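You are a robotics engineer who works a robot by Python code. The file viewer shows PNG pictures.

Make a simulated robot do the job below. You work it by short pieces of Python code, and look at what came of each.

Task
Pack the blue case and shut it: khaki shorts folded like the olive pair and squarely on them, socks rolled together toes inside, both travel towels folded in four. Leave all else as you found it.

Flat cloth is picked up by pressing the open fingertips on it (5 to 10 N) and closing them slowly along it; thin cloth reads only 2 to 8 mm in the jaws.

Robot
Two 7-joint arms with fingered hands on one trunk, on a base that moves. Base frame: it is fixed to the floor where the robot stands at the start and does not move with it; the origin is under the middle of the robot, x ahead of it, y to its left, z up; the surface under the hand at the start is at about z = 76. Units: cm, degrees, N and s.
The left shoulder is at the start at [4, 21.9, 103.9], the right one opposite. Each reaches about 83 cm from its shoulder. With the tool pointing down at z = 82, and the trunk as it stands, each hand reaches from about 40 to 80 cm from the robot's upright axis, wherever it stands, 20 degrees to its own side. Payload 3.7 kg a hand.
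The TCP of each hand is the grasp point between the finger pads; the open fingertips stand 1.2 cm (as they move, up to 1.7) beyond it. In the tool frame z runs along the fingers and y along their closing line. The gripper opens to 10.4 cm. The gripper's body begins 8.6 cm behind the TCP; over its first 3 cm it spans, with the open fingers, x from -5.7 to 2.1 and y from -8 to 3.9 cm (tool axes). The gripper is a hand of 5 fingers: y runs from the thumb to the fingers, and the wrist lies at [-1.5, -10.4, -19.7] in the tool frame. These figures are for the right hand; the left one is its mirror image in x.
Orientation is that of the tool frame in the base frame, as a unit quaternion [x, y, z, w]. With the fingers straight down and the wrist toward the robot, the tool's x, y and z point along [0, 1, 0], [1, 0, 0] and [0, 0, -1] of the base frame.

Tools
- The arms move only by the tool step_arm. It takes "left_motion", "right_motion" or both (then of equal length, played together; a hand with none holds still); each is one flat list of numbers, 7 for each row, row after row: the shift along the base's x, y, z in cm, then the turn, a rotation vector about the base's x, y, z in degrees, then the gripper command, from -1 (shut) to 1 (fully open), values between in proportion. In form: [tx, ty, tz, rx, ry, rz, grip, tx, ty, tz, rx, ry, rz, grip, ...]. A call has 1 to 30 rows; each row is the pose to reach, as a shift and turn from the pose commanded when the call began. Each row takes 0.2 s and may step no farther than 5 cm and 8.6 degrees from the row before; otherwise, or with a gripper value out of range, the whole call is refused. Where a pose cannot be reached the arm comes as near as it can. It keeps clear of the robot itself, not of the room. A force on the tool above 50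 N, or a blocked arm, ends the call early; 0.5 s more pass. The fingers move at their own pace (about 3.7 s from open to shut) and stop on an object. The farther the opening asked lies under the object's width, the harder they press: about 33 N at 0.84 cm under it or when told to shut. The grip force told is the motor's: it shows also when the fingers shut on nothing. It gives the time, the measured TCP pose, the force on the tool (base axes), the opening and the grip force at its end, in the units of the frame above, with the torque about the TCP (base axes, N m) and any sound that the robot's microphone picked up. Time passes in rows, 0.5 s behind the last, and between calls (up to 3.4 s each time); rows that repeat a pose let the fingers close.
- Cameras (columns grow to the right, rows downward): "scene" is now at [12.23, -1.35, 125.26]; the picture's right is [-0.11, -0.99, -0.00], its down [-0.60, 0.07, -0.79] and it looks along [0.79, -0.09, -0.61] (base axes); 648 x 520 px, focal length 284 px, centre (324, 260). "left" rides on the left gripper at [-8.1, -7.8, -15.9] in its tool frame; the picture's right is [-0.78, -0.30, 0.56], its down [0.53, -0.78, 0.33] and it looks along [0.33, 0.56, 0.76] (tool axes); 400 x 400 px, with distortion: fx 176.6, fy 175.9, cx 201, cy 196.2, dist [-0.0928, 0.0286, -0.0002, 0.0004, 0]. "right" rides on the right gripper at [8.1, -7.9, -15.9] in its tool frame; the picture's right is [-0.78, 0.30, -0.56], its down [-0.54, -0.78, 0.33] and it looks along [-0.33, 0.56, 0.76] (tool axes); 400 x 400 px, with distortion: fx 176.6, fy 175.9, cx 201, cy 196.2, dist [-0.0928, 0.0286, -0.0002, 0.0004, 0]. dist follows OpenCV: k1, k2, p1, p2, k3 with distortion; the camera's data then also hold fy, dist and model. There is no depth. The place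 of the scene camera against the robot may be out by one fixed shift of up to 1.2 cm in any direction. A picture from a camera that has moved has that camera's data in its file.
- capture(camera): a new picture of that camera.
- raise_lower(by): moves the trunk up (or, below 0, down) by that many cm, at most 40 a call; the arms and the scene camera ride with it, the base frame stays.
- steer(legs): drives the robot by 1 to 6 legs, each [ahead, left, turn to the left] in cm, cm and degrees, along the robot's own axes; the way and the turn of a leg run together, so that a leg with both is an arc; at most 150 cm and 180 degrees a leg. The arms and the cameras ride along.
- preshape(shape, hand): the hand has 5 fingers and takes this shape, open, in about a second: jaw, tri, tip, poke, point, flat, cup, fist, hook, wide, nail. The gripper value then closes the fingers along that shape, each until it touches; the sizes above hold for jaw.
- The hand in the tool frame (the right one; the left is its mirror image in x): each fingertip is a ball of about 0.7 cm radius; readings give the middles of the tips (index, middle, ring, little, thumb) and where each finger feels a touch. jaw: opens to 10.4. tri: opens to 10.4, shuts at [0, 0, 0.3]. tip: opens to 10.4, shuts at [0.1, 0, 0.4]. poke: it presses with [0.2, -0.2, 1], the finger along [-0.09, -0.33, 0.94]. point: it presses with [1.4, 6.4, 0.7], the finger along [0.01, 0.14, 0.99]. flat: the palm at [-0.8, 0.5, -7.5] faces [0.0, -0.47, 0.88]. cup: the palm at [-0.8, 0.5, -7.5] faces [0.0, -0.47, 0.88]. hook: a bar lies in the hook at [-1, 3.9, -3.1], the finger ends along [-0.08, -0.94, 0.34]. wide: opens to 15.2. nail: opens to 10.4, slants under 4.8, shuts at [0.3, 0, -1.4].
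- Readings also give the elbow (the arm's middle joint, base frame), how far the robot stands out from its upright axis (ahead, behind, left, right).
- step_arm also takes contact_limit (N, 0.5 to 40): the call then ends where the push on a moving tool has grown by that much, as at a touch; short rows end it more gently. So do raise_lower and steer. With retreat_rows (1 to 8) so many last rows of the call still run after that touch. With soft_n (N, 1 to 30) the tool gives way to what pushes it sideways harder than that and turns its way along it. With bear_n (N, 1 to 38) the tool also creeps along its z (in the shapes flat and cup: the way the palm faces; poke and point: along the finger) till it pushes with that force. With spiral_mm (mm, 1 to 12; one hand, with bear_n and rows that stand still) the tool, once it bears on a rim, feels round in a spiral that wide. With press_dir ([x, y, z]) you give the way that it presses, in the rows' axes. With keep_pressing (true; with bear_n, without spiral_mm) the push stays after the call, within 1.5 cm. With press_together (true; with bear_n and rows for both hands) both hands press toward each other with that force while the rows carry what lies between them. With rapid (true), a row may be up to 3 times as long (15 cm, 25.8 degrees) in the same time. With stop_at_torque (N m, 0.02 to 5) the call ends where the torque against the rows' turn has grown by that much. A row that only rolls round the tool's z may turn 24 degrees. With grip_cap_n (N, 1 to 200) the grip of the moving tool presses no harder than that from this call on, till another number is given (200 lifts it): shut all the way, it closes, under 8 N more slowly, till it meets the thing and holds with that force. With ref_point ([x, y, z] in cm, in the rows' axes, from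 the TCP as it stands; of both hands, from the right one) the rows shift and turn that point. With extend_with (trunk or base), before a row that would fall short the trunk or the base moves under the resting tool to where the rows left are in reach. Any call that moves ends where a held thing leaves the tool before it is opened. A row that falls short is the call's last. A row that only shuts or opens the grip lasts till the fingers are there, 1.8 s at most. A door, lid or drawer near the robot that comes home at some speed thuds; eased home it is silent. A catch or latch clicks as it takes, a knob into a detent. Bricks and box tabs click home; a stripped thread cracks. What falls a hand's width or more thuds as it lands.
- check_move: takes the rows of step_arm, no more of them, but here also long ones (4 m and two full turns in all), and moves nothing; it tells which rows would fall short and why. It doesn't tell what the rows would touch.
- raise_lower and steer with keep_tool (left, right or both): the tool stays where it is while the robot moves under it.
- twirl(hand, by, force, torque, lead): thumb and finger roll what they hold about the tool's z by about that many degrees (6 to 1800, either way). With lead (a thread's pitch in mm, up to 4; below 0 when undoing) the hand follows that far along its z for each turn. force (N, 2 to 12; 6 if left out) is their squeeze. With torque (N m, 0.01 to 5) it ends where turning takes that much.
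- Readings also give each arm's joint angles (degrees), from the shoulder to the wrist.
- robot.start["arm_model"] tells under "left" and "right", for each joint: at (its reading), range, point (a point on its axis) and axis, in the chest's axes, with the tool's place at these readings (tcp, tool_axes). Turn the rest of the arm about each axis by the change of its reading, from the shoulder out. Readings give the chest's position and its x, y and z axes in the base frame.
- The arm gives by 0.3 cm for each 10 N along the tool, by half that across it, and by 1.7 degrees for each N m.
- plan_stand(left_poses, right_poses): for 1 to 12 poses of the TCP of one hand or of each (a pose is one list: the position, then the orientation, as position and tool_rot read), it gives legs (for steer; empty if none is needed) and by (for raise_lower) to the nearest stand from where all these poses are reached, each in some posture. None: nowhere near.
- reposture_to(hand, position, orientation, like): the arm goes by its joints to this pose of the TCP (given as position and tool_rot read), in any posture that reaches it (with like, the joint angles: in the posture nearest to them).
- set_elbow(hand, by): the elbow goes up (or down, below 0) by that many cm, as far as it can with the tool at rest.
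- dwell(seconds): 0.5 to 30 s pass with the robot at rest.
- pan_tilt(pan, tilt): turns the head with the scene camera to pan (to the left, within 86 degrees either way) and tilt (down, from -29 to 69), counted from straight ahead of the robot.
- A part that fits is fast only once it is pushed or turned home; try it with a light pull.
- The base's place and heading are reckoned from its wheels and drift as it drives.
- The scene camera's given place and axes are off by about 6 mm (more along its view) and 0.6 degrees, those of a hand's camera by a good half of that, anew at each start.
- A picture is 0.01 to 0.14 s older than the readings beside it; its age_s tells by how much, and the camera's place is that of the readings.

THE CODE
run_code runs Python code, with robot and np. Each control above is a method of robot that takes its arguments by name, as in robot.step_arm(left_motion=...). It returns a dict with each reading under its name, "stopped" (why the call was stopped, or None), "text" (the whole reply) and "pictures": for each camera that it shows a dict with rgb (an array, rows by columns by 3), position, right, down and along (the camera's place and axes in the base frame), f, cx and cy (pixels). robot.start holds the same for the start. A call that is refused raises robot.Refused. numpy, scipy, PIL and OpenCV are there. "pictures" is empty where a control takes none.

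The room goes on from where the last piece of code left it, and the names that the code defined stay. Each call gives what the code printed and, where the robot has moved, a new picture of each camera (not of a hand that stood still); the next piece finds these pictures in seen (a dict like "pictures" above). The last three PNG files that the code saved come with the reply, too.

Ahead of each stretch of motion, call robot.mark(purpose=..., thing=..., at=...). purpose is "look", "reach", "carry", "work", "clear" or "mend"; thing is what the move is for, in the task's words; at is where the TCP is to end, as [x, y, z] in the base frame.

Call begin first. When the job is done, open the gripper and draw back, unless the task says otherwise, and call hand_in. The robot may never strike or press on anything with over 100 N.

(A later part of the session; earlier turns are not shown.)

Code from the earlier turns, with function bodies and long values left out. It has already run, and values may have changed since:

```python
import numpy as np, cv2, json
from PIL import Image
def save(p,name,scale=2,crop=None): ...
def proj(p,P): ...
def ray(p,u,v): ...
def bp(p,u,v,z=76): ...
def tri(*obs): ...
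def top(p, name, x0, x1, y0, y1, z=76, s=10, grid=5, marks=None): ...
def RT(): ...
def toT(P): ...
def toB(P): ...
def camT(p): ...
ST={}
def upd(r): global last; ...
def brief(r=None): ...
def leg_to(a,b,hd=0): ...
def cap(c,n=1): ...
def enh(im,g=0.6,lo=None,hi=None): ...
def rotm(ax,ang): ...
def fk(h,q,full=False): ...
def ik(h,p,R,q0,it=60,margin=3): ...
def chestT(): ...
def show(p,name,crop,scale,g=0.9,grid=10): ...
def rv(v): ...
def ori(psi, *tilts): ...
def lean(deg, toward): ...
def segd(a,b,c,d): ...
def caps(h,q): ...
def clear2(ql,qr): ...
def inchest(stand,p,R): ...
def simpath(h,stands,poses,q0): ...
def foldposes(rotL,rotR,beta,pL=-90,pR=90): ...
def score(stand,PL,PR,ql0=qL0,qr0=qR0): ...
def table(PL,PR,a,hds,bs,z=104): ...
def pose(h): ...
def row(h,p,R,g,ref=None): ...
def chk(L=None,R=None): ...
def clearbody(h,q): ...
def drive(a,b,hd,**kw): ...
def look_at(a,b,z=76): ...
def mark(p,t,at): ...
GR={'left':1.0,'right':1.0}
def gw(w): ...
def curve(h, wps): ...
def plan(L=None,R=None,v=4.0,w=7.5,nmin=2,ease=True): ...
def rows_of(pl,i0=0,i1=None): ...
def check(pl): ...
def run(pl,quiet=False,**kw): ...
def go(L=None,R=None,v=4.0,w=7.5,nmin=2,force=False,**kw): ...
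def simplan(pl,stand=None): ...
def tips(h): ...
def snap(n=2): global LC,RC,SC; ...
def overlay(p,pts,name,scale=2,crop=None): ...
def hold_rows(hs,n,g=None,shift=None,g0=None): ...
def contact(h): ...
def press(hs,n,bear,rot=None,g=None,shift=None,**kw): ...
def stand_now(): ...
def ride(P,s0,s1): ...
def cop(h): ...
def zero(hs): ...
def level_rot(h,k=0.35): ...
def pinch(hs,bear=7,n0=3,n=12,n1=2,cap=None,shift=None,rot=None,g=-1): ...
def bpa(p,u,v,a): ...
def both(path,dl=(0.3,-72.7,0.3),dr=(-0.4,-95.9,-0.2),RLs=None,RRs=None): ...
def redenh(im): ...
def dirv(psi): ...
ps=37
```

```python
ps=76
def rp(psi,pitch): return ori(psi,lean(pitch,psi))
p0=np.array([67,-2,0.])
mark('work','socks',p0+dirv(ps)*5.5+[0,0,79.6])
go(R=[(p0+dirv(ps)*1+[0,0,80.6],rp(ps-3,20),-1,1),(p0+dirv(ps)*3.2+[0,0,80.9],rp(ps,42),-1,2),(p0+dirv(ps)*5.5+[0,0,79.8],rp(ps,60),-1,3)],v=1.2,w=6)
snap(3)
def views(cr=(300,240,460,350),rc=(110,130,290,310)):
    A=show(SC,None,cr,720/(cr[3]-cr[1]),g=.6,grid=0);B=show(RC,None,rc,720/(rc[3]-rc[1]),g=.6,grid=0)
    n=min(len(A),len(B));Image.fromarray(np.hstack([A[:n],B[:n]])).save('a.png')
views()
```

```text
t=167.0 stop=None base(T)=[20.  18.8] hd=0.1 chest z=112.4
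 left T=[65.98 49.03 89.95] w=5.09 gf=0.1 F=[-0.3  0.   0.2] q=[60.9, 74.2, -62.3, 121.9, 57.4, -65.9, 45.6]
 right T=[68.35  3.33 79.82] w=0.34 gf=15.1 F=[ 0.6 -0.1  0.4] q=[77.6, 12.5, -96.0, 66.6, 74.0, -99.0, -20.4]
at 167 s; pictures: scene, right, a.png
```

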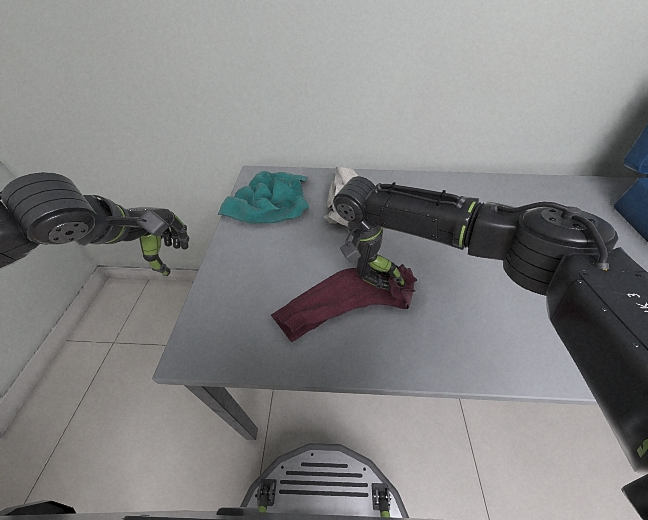

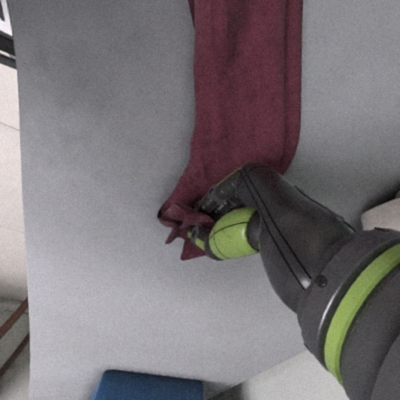

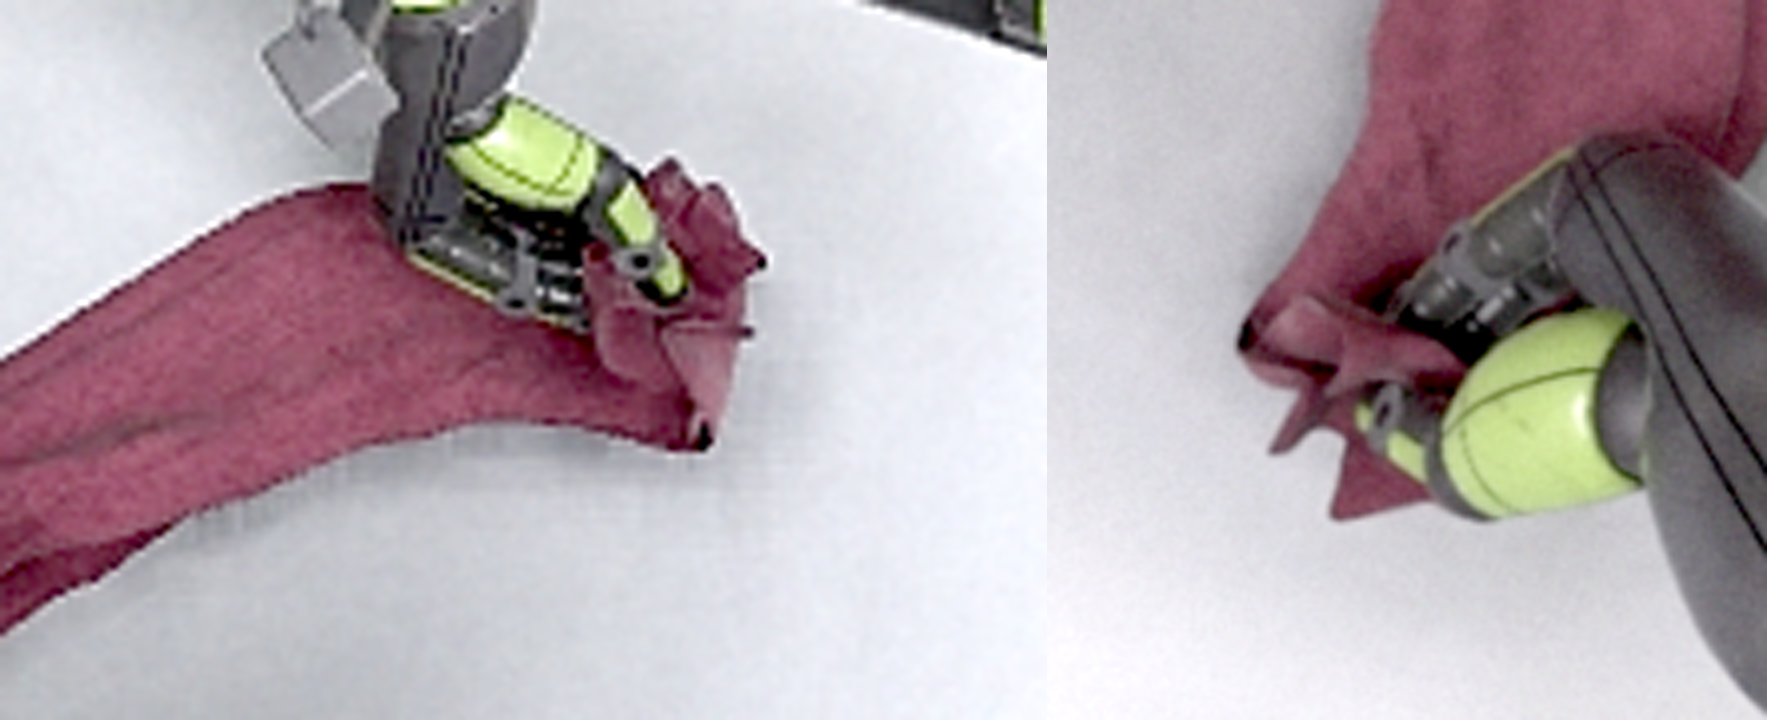

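```python
def release_fwd(ps,pitch,w=2.6,adv=0,out=5,up=5):
    p,Rm=pose('right');Rm=rp(ps,pitch);w0=ST['right_width']
    p1=p+dirv(ps)*adv
    p2=p1-Rm[:,1]*(w-w0)/2
    wp=[(p1,Rm,GR['right'],.7 if adv else .05),(p2,Rm,gw(w),2.2),(p2+dirv(ps)*out*.6+[0,0,up*.3],Rm,None,2.9),(p2+dirv(ps)*out+[0,0,up],Rm,None,3.6)]
    return wp
mark('work','socks',pose('right')[0]+dirv(ps)*7+[0,0,5])
go(R=release_fwd(ps,60,adv=2.2),v=1.5,nmin=14)
snap(3);views()
Image.fromarray(redenh(top(SC,None,52,82,-10,35,z=77.5,s=22))).save('b.png')
```

```text
t=170.8 stop=None base(T)=[20.  18.8] hd=0.1 chest z=112.4
 left T=[65.99 49.05 89.95] w=5.09 gf=0.0 F=[-0.2  0.  -0.2] q=[60.8, 74.1, -62.3, 121.9, 57.4, -65.9, 45.6]
 right T=[70.02  9.8  85.75] w=2.58 gf=0.1 F=[0.4 0.  0.2] q=[82.9, 1.2, -93.3, 55.2, 77.4, -104.4, -22.2]
at 171 s; pictures: scene, right, a.png, b.png
```

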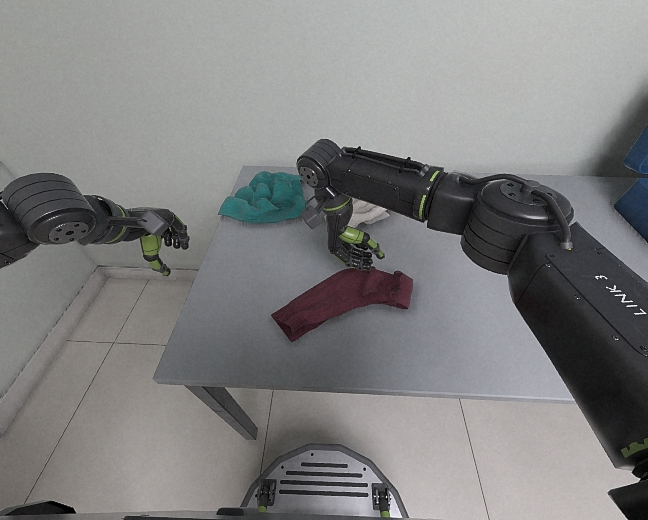

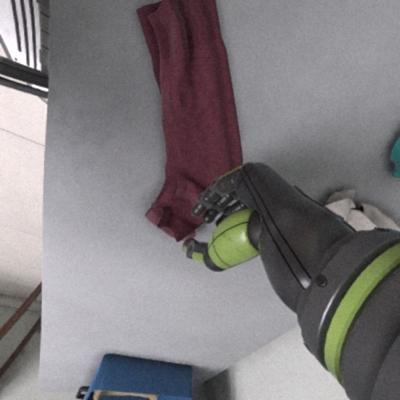

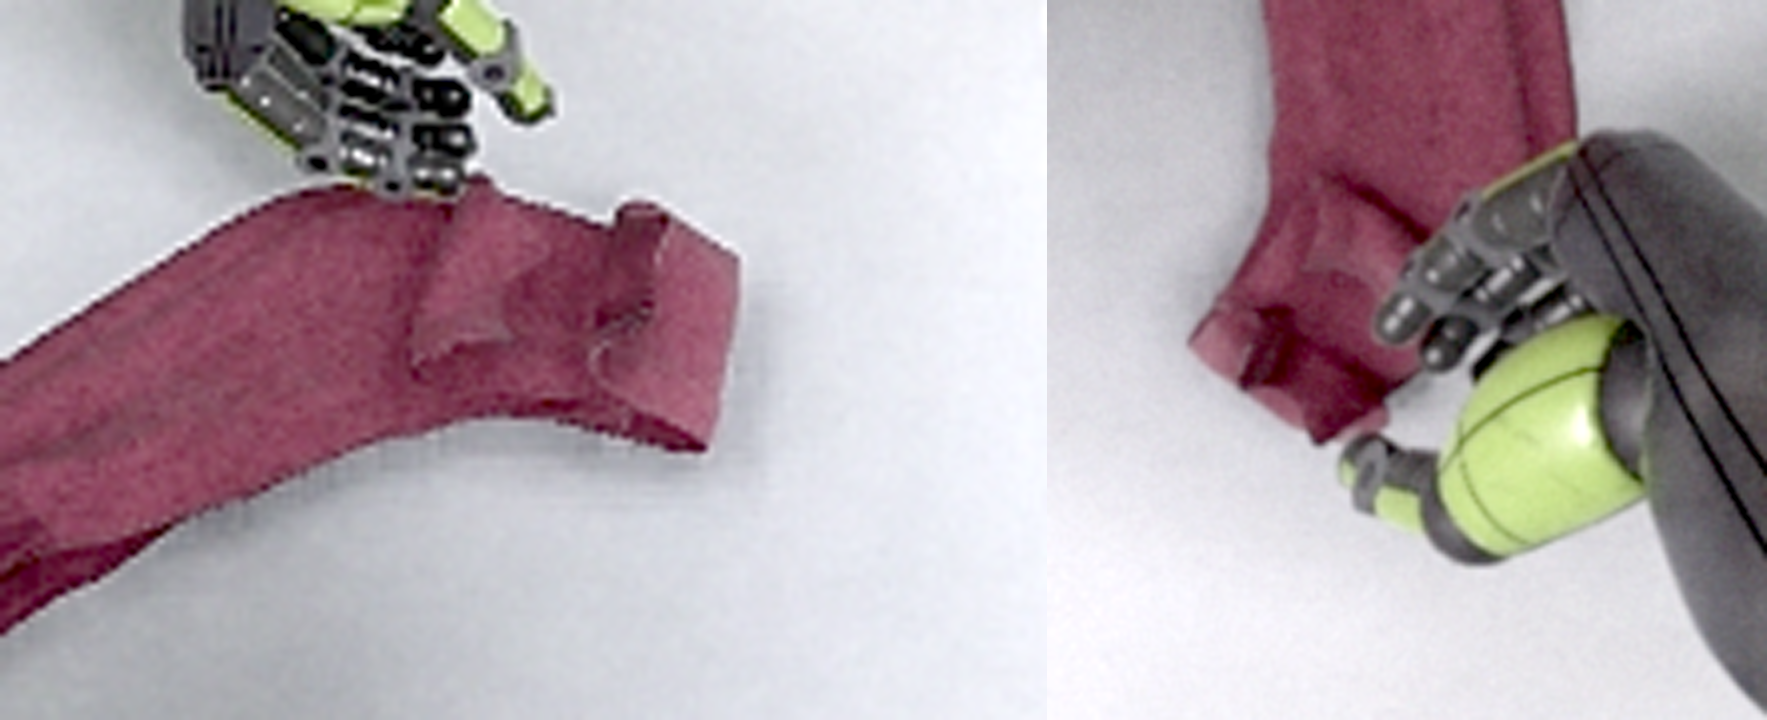

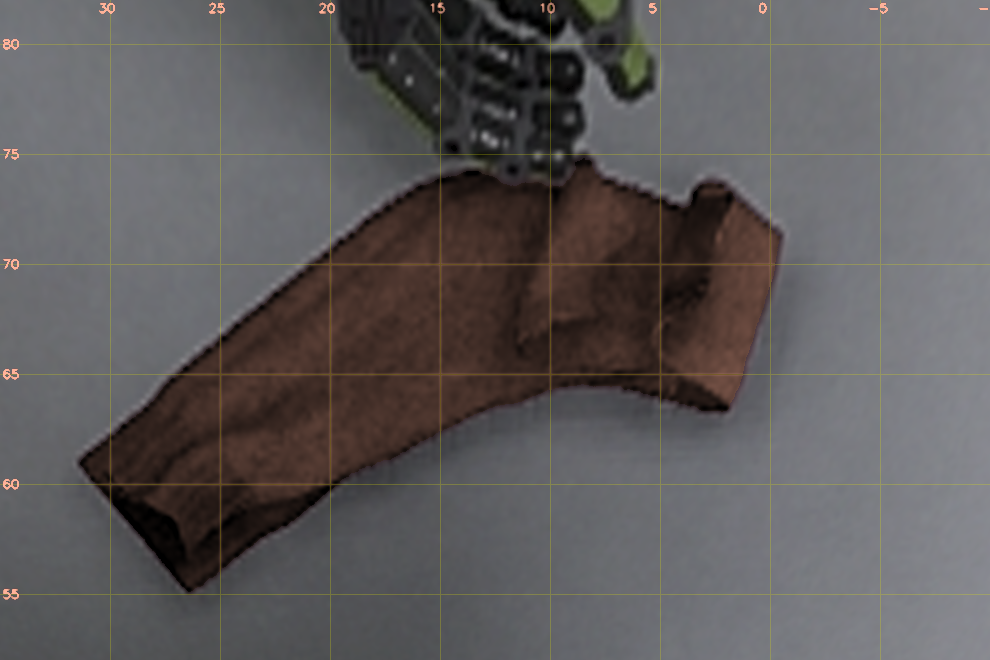

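```python
mark('reach','socks',[68.6,5.3,83])
go(R=[([69.3,7,86.5],rp(ps,30),gw(6)),([68.6,5.3,83],rp(ps,0),gw(10))],v=2.5)
snap(5);views(rc=(100,130,280,310))
Image.fromarray(np.hstack([redenh(top(RC,None,58,80,-6,20,z=77.5,s=26,marks=tips('right'))),redenh(top(SC,None,58,80,-6,20,z=77.5,s=26,marks=tips('right')))])).save('b.png')
```

```text
t=173.3 stop=None base(T)=[20.  18.8] hd=0.1 chest z=112.5
 left T=[65.99 49.01 89.96] w=5.09 gf=0.1 F=[-0.3  0.1 -0.2] q=[60.7, 74.2, -62.4, 121.7, 57.3, -65.6, 45.5]
 right T=[68.49  5.32 83.03] w=9.54 gf=0.0 F=[ 0.2  0.1 -0.2] q=[62.2, 45.7, -68.3, 94.5, 91.9, -61.4, -36.3]
at 173 s; pictures: scene, right, a.png, b.png
```

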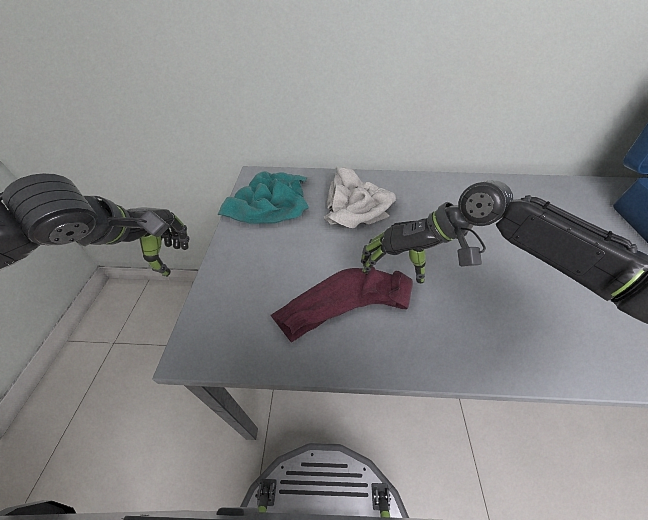

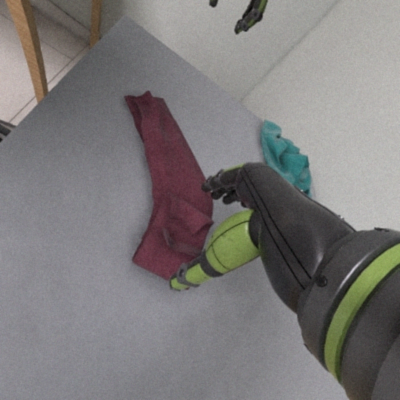

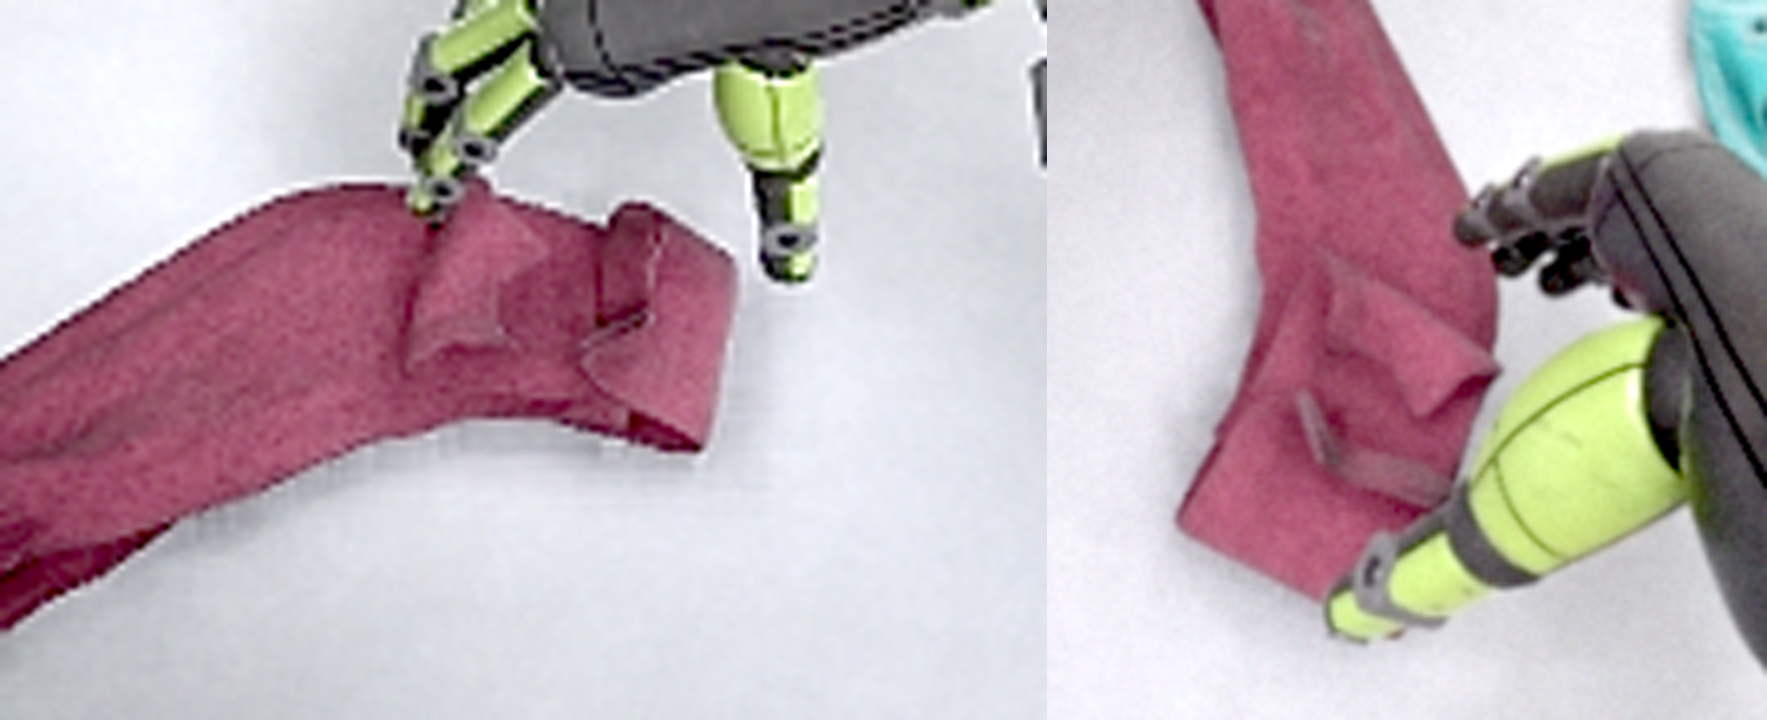

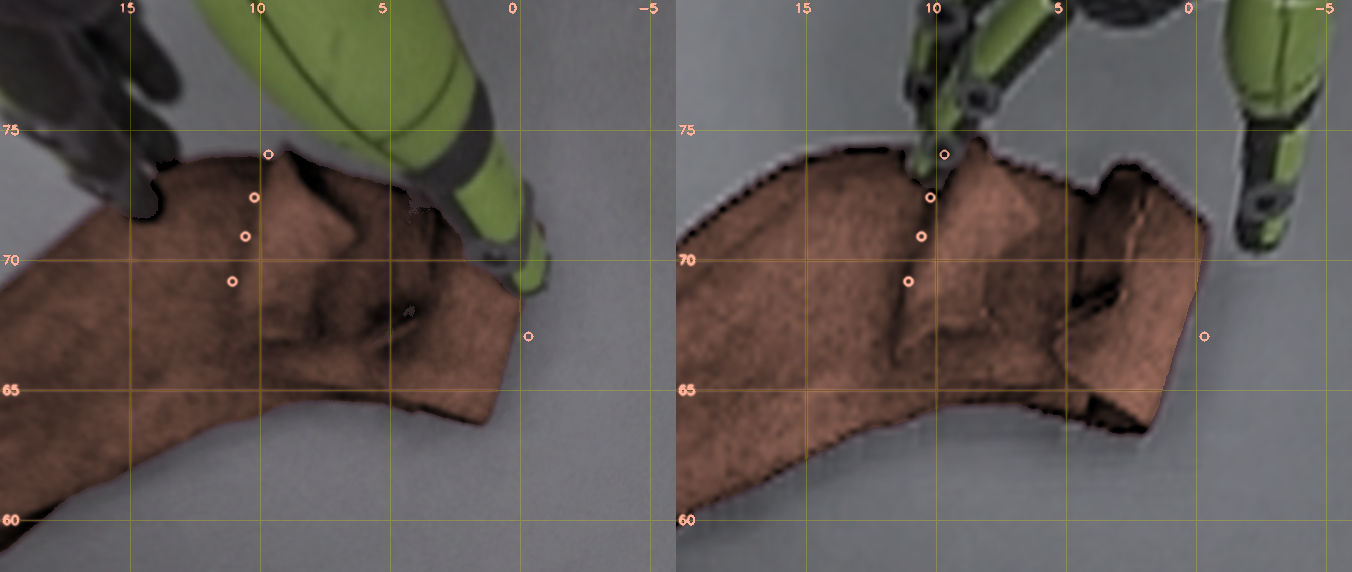

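```python
def tipspose(T,ps,span,dz):
    # thumb tip centre T, finger tips 'span' away and dz higher
    pitch=-np.degrees(np.arcsin(dz/span));Rm=rp(ps,pitch)
    p=np.asarray(T,float)+Rm[:,1]*span/2-Rm[:,2]*0.3
    return p,Rm,gw(max(span-1.5,0))
T=np.array([67.0,-0.6,76.85])
P=tipspose(T,ps,11.9,1.0);print(P[0])
mark('reach','socks',P[0]);zero(['right'])
go(R=[(P[0]+[0,0,2],P[1],1),(P[0],P[1],1)],v=1.5,contact_limit=4)
mark('work','socks',tipspose(T,ps,3.4,1.2)[0])
wp=[tipspose(T+dirv(ps)*f,ps,s,dz)+(i+1,) for i,(s,dz,f) in enumerate([(10,1.0,.1),(8,1.05,.3),(6,1.1,.6),(4.5,1.15,.9),(3.4,1.2,1.2)])]
go(R=wp,nmin=19,grip_cap_n=8)
print(tips('right').round(1))
snap(4);views(rc=(100,130,280,310))
```

```text
[68.42824501  5.12837786 77.64893888]
t=176.4 stop=None base(T)=[20.  18.8] hd=0.1 chest z=112.5
 left T=[65.99 49.01 89.96] w=5.09 gf=0.2 F=[-0.4 -0.2 -0.1] q=[60.7, 74.2, -62.4, 121.7, 57.3, -65.6, 45.5]
 right T=[68.48  5.13 77.7 ] w=9.8 gf=0.2 F=[ 0.2  0.1 -0.1] q=[53.9, 45.7, -66.8, 90.3, 94.4, -53.9, -45.8]
t=180.9 stop=None base(T)=[20.  18.8] hd=0.1 chest z=112.4
 left T=[65.98 48.99 89.97] w=5.09 gf=0.1 F=[-0.2 -0.2 -0.1] q=[60.8, 74.1, -62.4, 121.7, 57.4, -65.7, 45.4]
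 right T=[67.62  1.98 77.72] w=1.98 gf=6.4 F=[-0.3  0.1  0. ] q=[41.5, 51.8, -55.9, 87.3, 116.7, -50.2, -72.1]
[[67.4  3.7 77.9]
 [69.1  3.4 77.9]
 [70.5  2.6 78.2]
 [72.1  1.9 79.4]
 [67.3  0.7 77. ]]
at 182 s; pictures: scene, right, a.png
```

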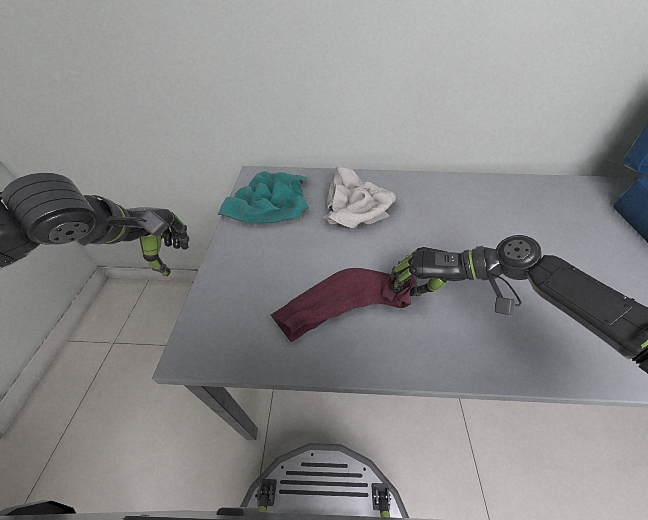

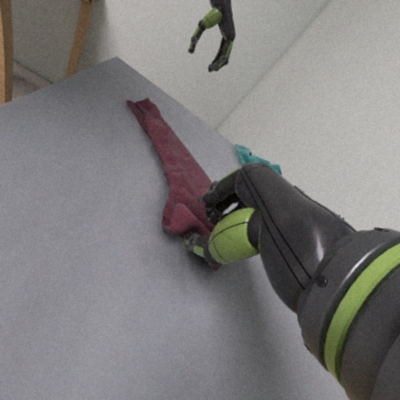

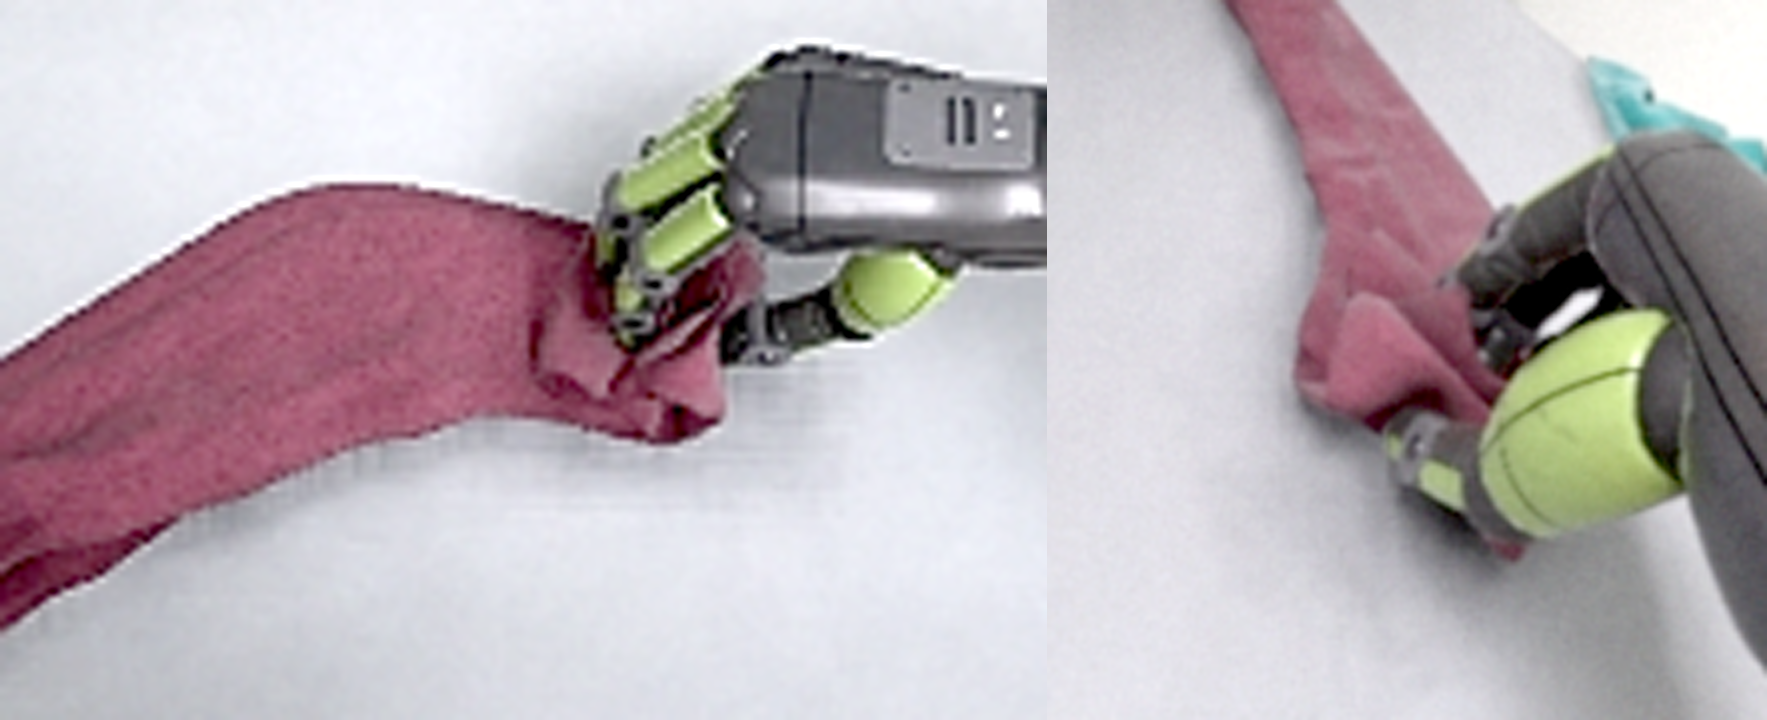

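```python
p0=pose('right')[0]*[1,1,0]
mark('work','socks',p0+dirv(ps)*6.5+[0,0,80.3])
go(R=[(p0+[0,0,77.8],rp(ps,-19),gw(.5),.7),(p0+dirv(ps)*.8+[0,0,79.6],rp(ps,3),-1,1.7),(p0+dirv(ps)*2.8+[0,0,81],rp(ps,25),-1,2.7),(p0+dirv(ps)*5+[0,0,81.1],rp(ps,45),-1,3.7),(p0+dirv(ps)*6.6+[0,0,80.3],rp(ps+2,62),-1,4.7)],v=1.2,w=6,nmin=16)
snap(4);views(rc=(100,130,280,310))
```

```text
t=185.9 stop=None base(T)=[20.  18.8] hd=0.1 chest z=112.5
 left T=[65.98 49.06 89.95] w=5.09 gf=0.0 F=[-0.3  0.  -0.1] q=[60.8, 74.1, -62.4, 122.0, 57.3, -65.8, 45.7]
 right T=[69.23  8.41 80.32] w=0.8 gf=8.2 F=[ 0.4 -0.1  0.4] q=[76.7, 1.9, -94.3, 55.2, 71.8, -101.4, -23.2]
at 186 s; pictures: scene, right, a.png
```

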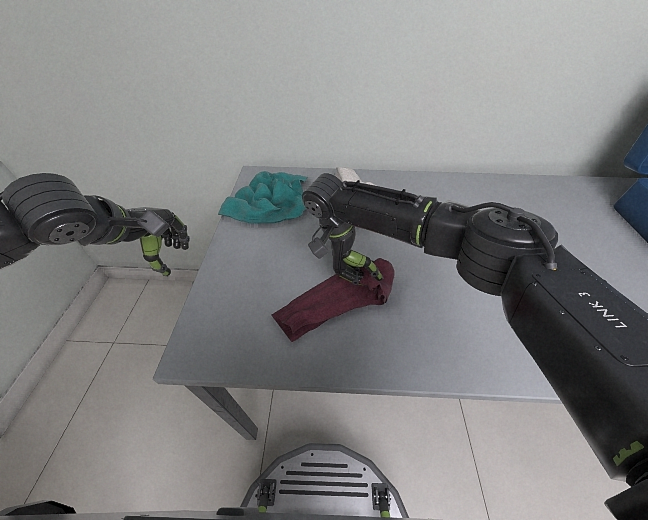

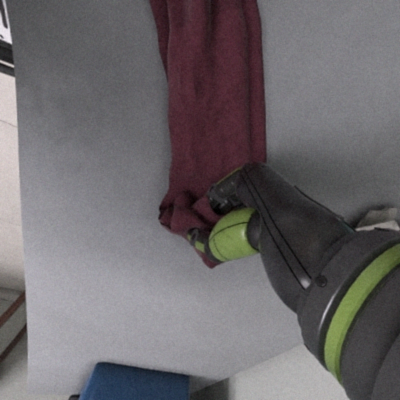

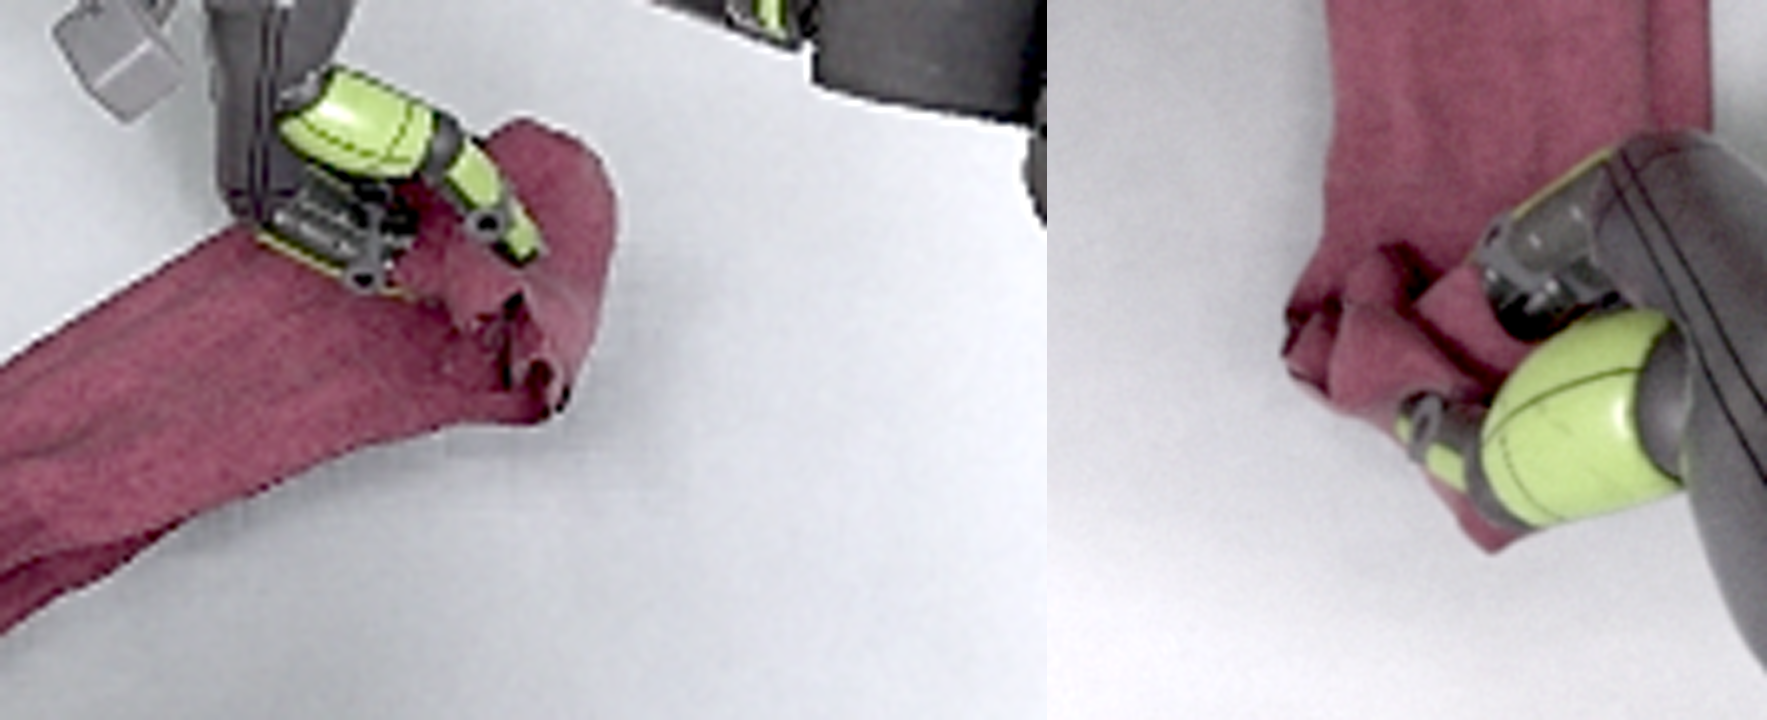

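```python
tp=tips('right');print(tp.round(1))
T=tp[4].copy();ps=78
def tp_(T,ps,span,dz,u=None):
    P=tipspose(T,ps,span,dz);return P if u is None else P+(u,)
mark('work','socks',tipspose(T+dirv(ps)*1.2-[0,0,1.2],ps,5.5,-1.6)[0])
wp=[tp_(T+dirv(ps)*.4-[0,0,.3],ps,3.2,-2.5,1),tp_(T+dirv(ps)*.9-[0,0,.9],ps,4.5,-2.2,2),tp_(T+dirv(ps)*1.2-[0,0,1.2],ps,6,-1.7,3),tp_(T+dirv(ps)*1.2+[0,0,1.5],ps,6.5,-1.0,3.7),tp_(T-dirv(ps)*1.5+[0,0,2.5],ps,8,0,4.6)]
go(R=wp,v=1.5,w=6,nmin=16)
snap(5);views(rc=(100,130,280,310))
def tops(a0=58,a1=82,b0=-2,b1=26,z=78):
    Image.fromarray(np.hstack([redenh(top(RC,None,a0,a1,b0,b1,z=z,s=25,marks=tips('right'))),redenh(top(SC,None,a0,a1,b0,b1,z=z,s=25,marks=tips('right')))])).save('b.png')
tops()
```

```text
[[68.7  8.7 79.3]
 [70.4  8.4 79.2]
 [71.9  8.  79.7]
 [73.7  8.8 80.3]
 [69.1  7.9 81. ]]
t=189.9 stop=None base(T)=[20.  18.8] hd=0.1 chest z=112.5
 left T=[65.98 49.03 89.96] w=5.09 gf=0.0 F=[-0.2 -0.1 -0.2] q=[60.7, 74.2, -62.4, 121.8, 57.4, -65.6, 45.5]
 right T=[69.65 10.3  83.74] w=6.5 gf=0.2 F=[ 0.1  0.1 -0.2] q=[63.8, 37.6, -68.0, 90.9, 88.9, -63.2, -33.3]
at 190 s; pictures: scene, right, a.png, b.png
```

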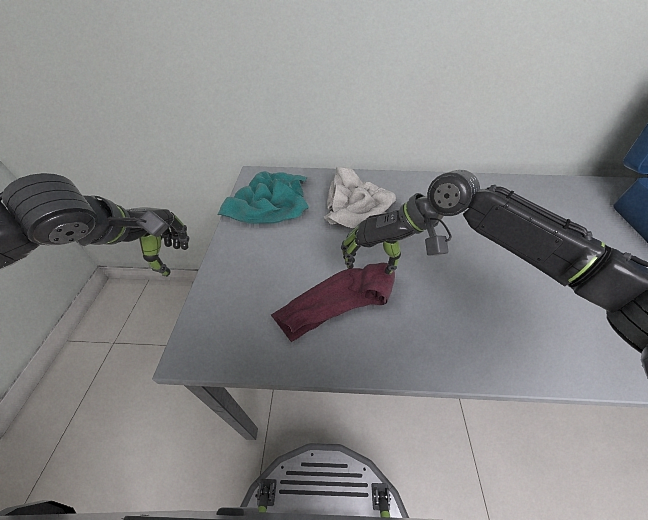

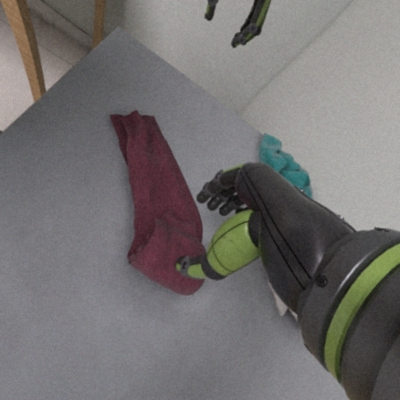

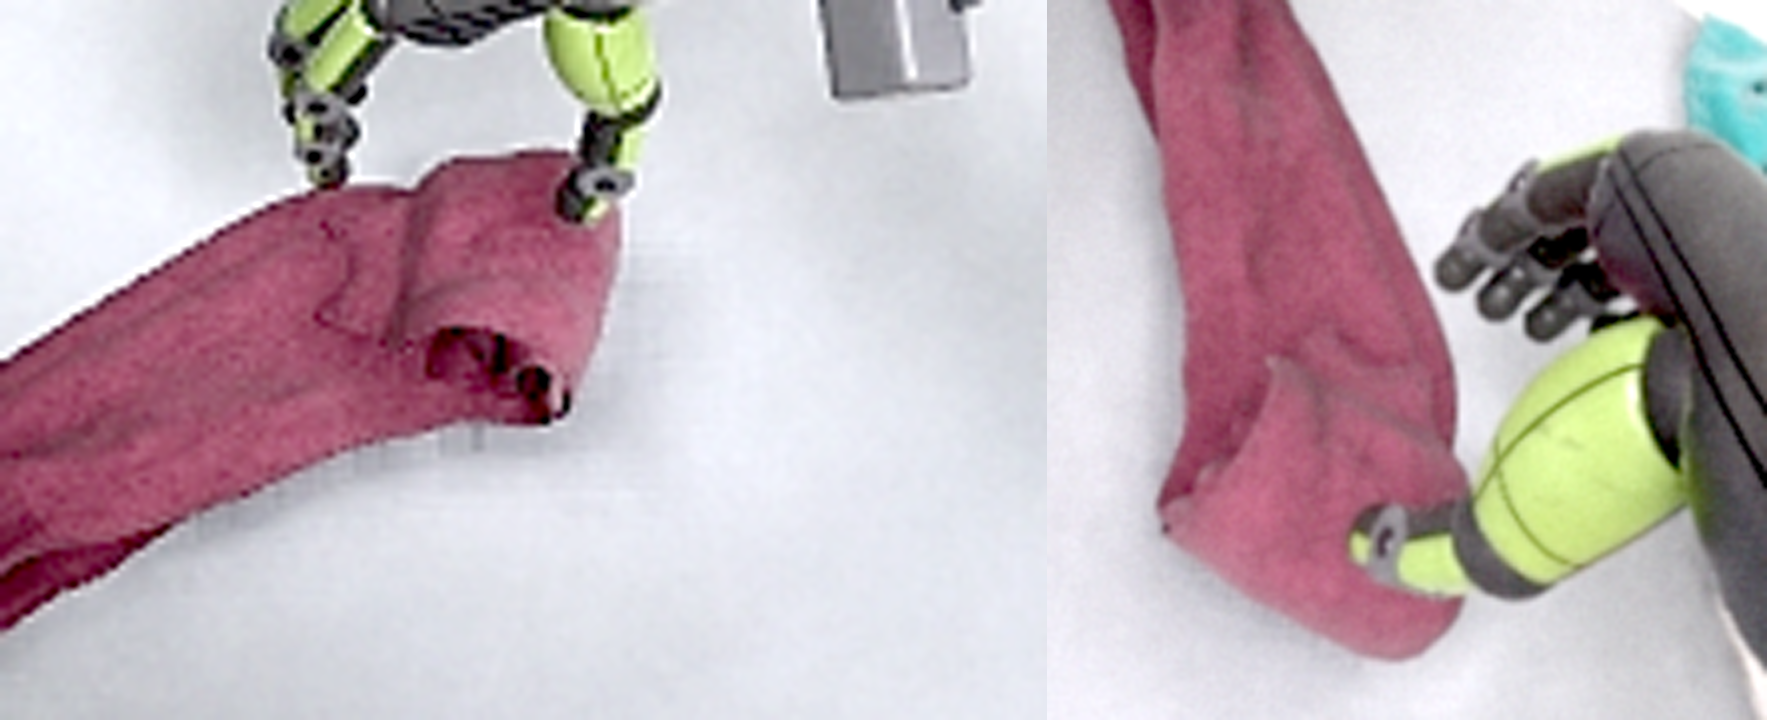

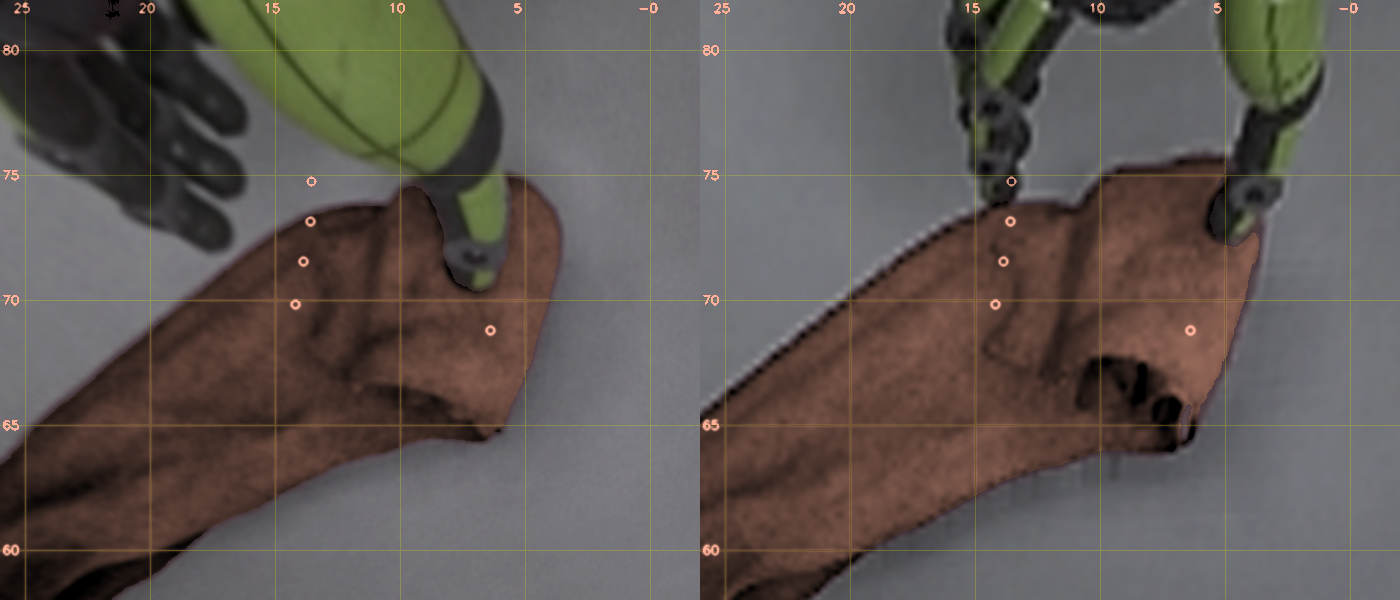

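```python
ps=84
T=np.array([68.6,3.0,76.8])
P=tipspose(T,ps,10.3,0.5);print(P[0])
mark('reach','socks',P[0]);zero(['right'])
go(R=[(P[0]+[0,0,4],P[1],P[2]),(P[0]+[0,0,1.2],P[1],P[2])],v=1.5,quiet=True)
go(R=[(P[0],P[1],P[2])],v=.6,contact_limit=2)
print(tips('right').round(1))
mark('work','socks',tipspose(T+dirv(ps)*3,ps,3.4,.8)[0])
wp=[tp_(T+dirv(ps)*f,ps,s,dz,i+1) for i,(s,dz,f) in enumerate([(8.6,.5,.3),(6.8,.55,.9),(5,.65,1.9),(3.3,.8,3.0)])]
go(R=wp,nmin=16)
print(tips('right').round(1))
snap(4);views(cr=(290,235,450,345),rc=(100,130,280,310))
```

```text
[69.13616468  8.10126615 77.34964632]
t=192.5 stop=None base(T)=[20.  18.8] hd=0.1 chest z=112.5
 left T=[65.99 49.03 89.96] w=5.09 gf=0.0 F=[-0.3 -0.2  0.1] q=[60.7, 74.2, -62.4, 121.8, 57.4, -65.6, 45.5]
 right T=[69.2   8.1  77.37] w=8.97 gf=0.1 F=[ 0.3 -0.   0.1] q=[55.7, 38.1, -66.2, 83.8, 94.5, -60.7, -52.4]
[[69.  13.3 77.2]
 [70.8 13.1 77.2]
 [72.5 13.  77.6]
 [74.  12.7 79.2]
 [68.6  2.9 76.8]]
t=197.2 stop=None base(T)=[20.  18.8] hd=0.1 chest z=112.4
 left T=[65.97 49.02 89.97] w=5.09 gf=0.1 F=[-0.2 -0.1  0. ] q=[60.8, 74.2, -62.4, 121.7, 57.4, -65.7, 45.5]
 right T=[69.08  7.47 77.57] w=1.29 gf=1.6 F=[-0.2 -0.5  0.4] q=[50.0, 41.3, -61.2, 82.9, 105.3, -56.6, -64.2]
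[[68.6  8.6 77.6]
 [70.2  8.3 77.5]
 [71.8  7.8 77.7]
 [73.4  7.5 78.9]
 [69.   6.1 77. ]]
at 197 s; pictures: scene, right, a.png
```

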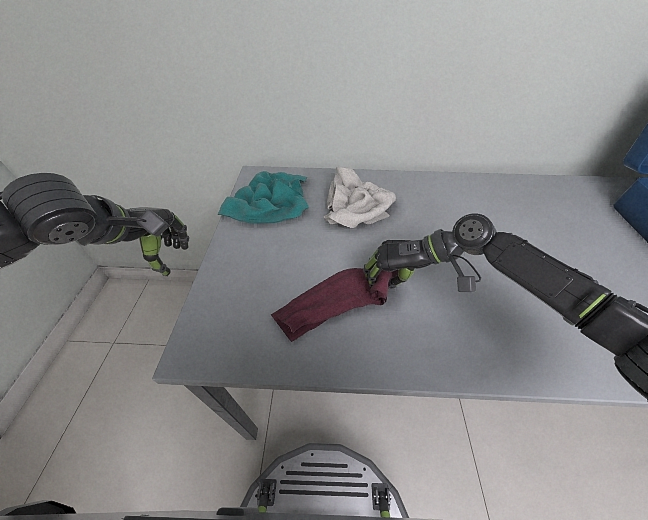

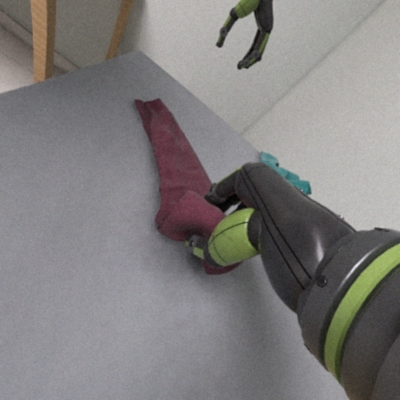

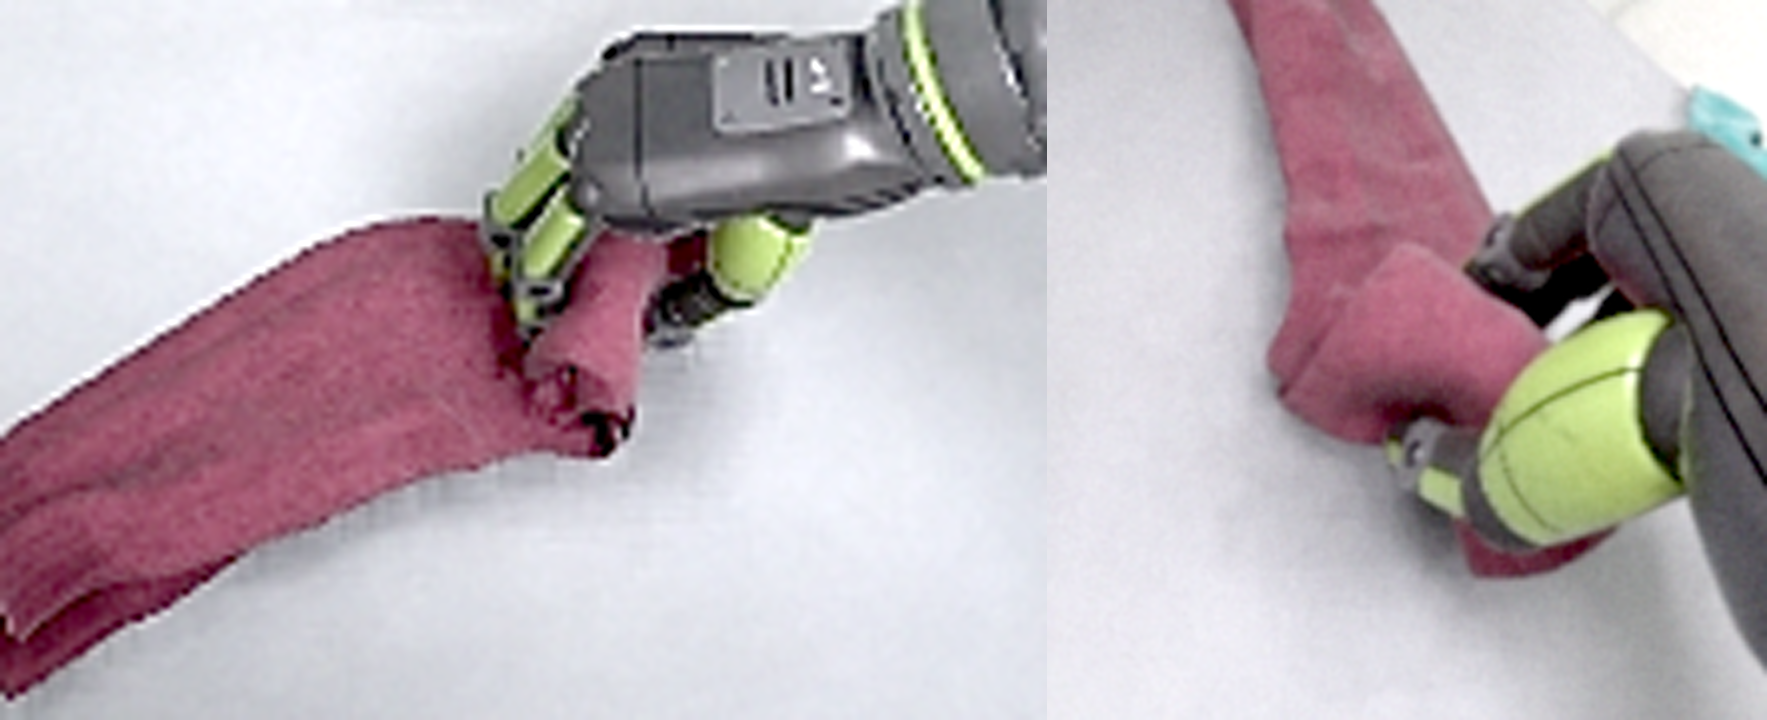

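```python
def turn(ps0,ps1,adv,z1=79.9,pitch1=62,zmid=None,side=0):
    p,Rm=pose('right');p0=p*[1,1,0];pit0=np.degrees(np.arcsin(-Rm[2,1]));zm=z1+.4 if zmid is None else zmid
    wp=[(p,Rm,gw(.3),.6)]
    for i,(f,fa,z) in enumerate([(.25,.12,p[2]+.6*(zm-p[2])),(.5,.38,zm),(.75,.7,zm),(1,1,z1)]):
        psi=ps0+(ps1-ps0)*f
        wp.append((p0+dirv(ps0+(ps1-ps0)*f/2)*adv*fa+dirv(ps1+90)*side*f+[0,0,z],rp(psi,pit0+(pitch1-pit0)*f),-1,1.6+i))
    return wp
wp=turn(84,102,5.0,z1=79.7)
mark('work','socks',wp[-1][0])
go(R=wp,v=1.2,w=6,nmin=16)
snap(4);views(cr=(290,235,450,345),rc=(100,130,280,310))
```

```text
t=201.5 stop=None base(T)=[20.  18.8] hd=0.1 chest z=112.5
 left T=[65.99 49.05 89.95] w=5.09 gf=0.2 F=[-0.3 -0.1 -0.1] q=[60.8, 74.1, -62.4, 121.9, 57.2, -65.9, 45.7]
 right T=[68.83 12.53 79.74] w=0.53 gf=8.3 F=[ 0.4 -0.3  0.4] q=[76.8, -0.5, -97.8, 65.0, 67.5, -98.0, -34.0]
at 202 s; pictures: scene, right, a.png
```

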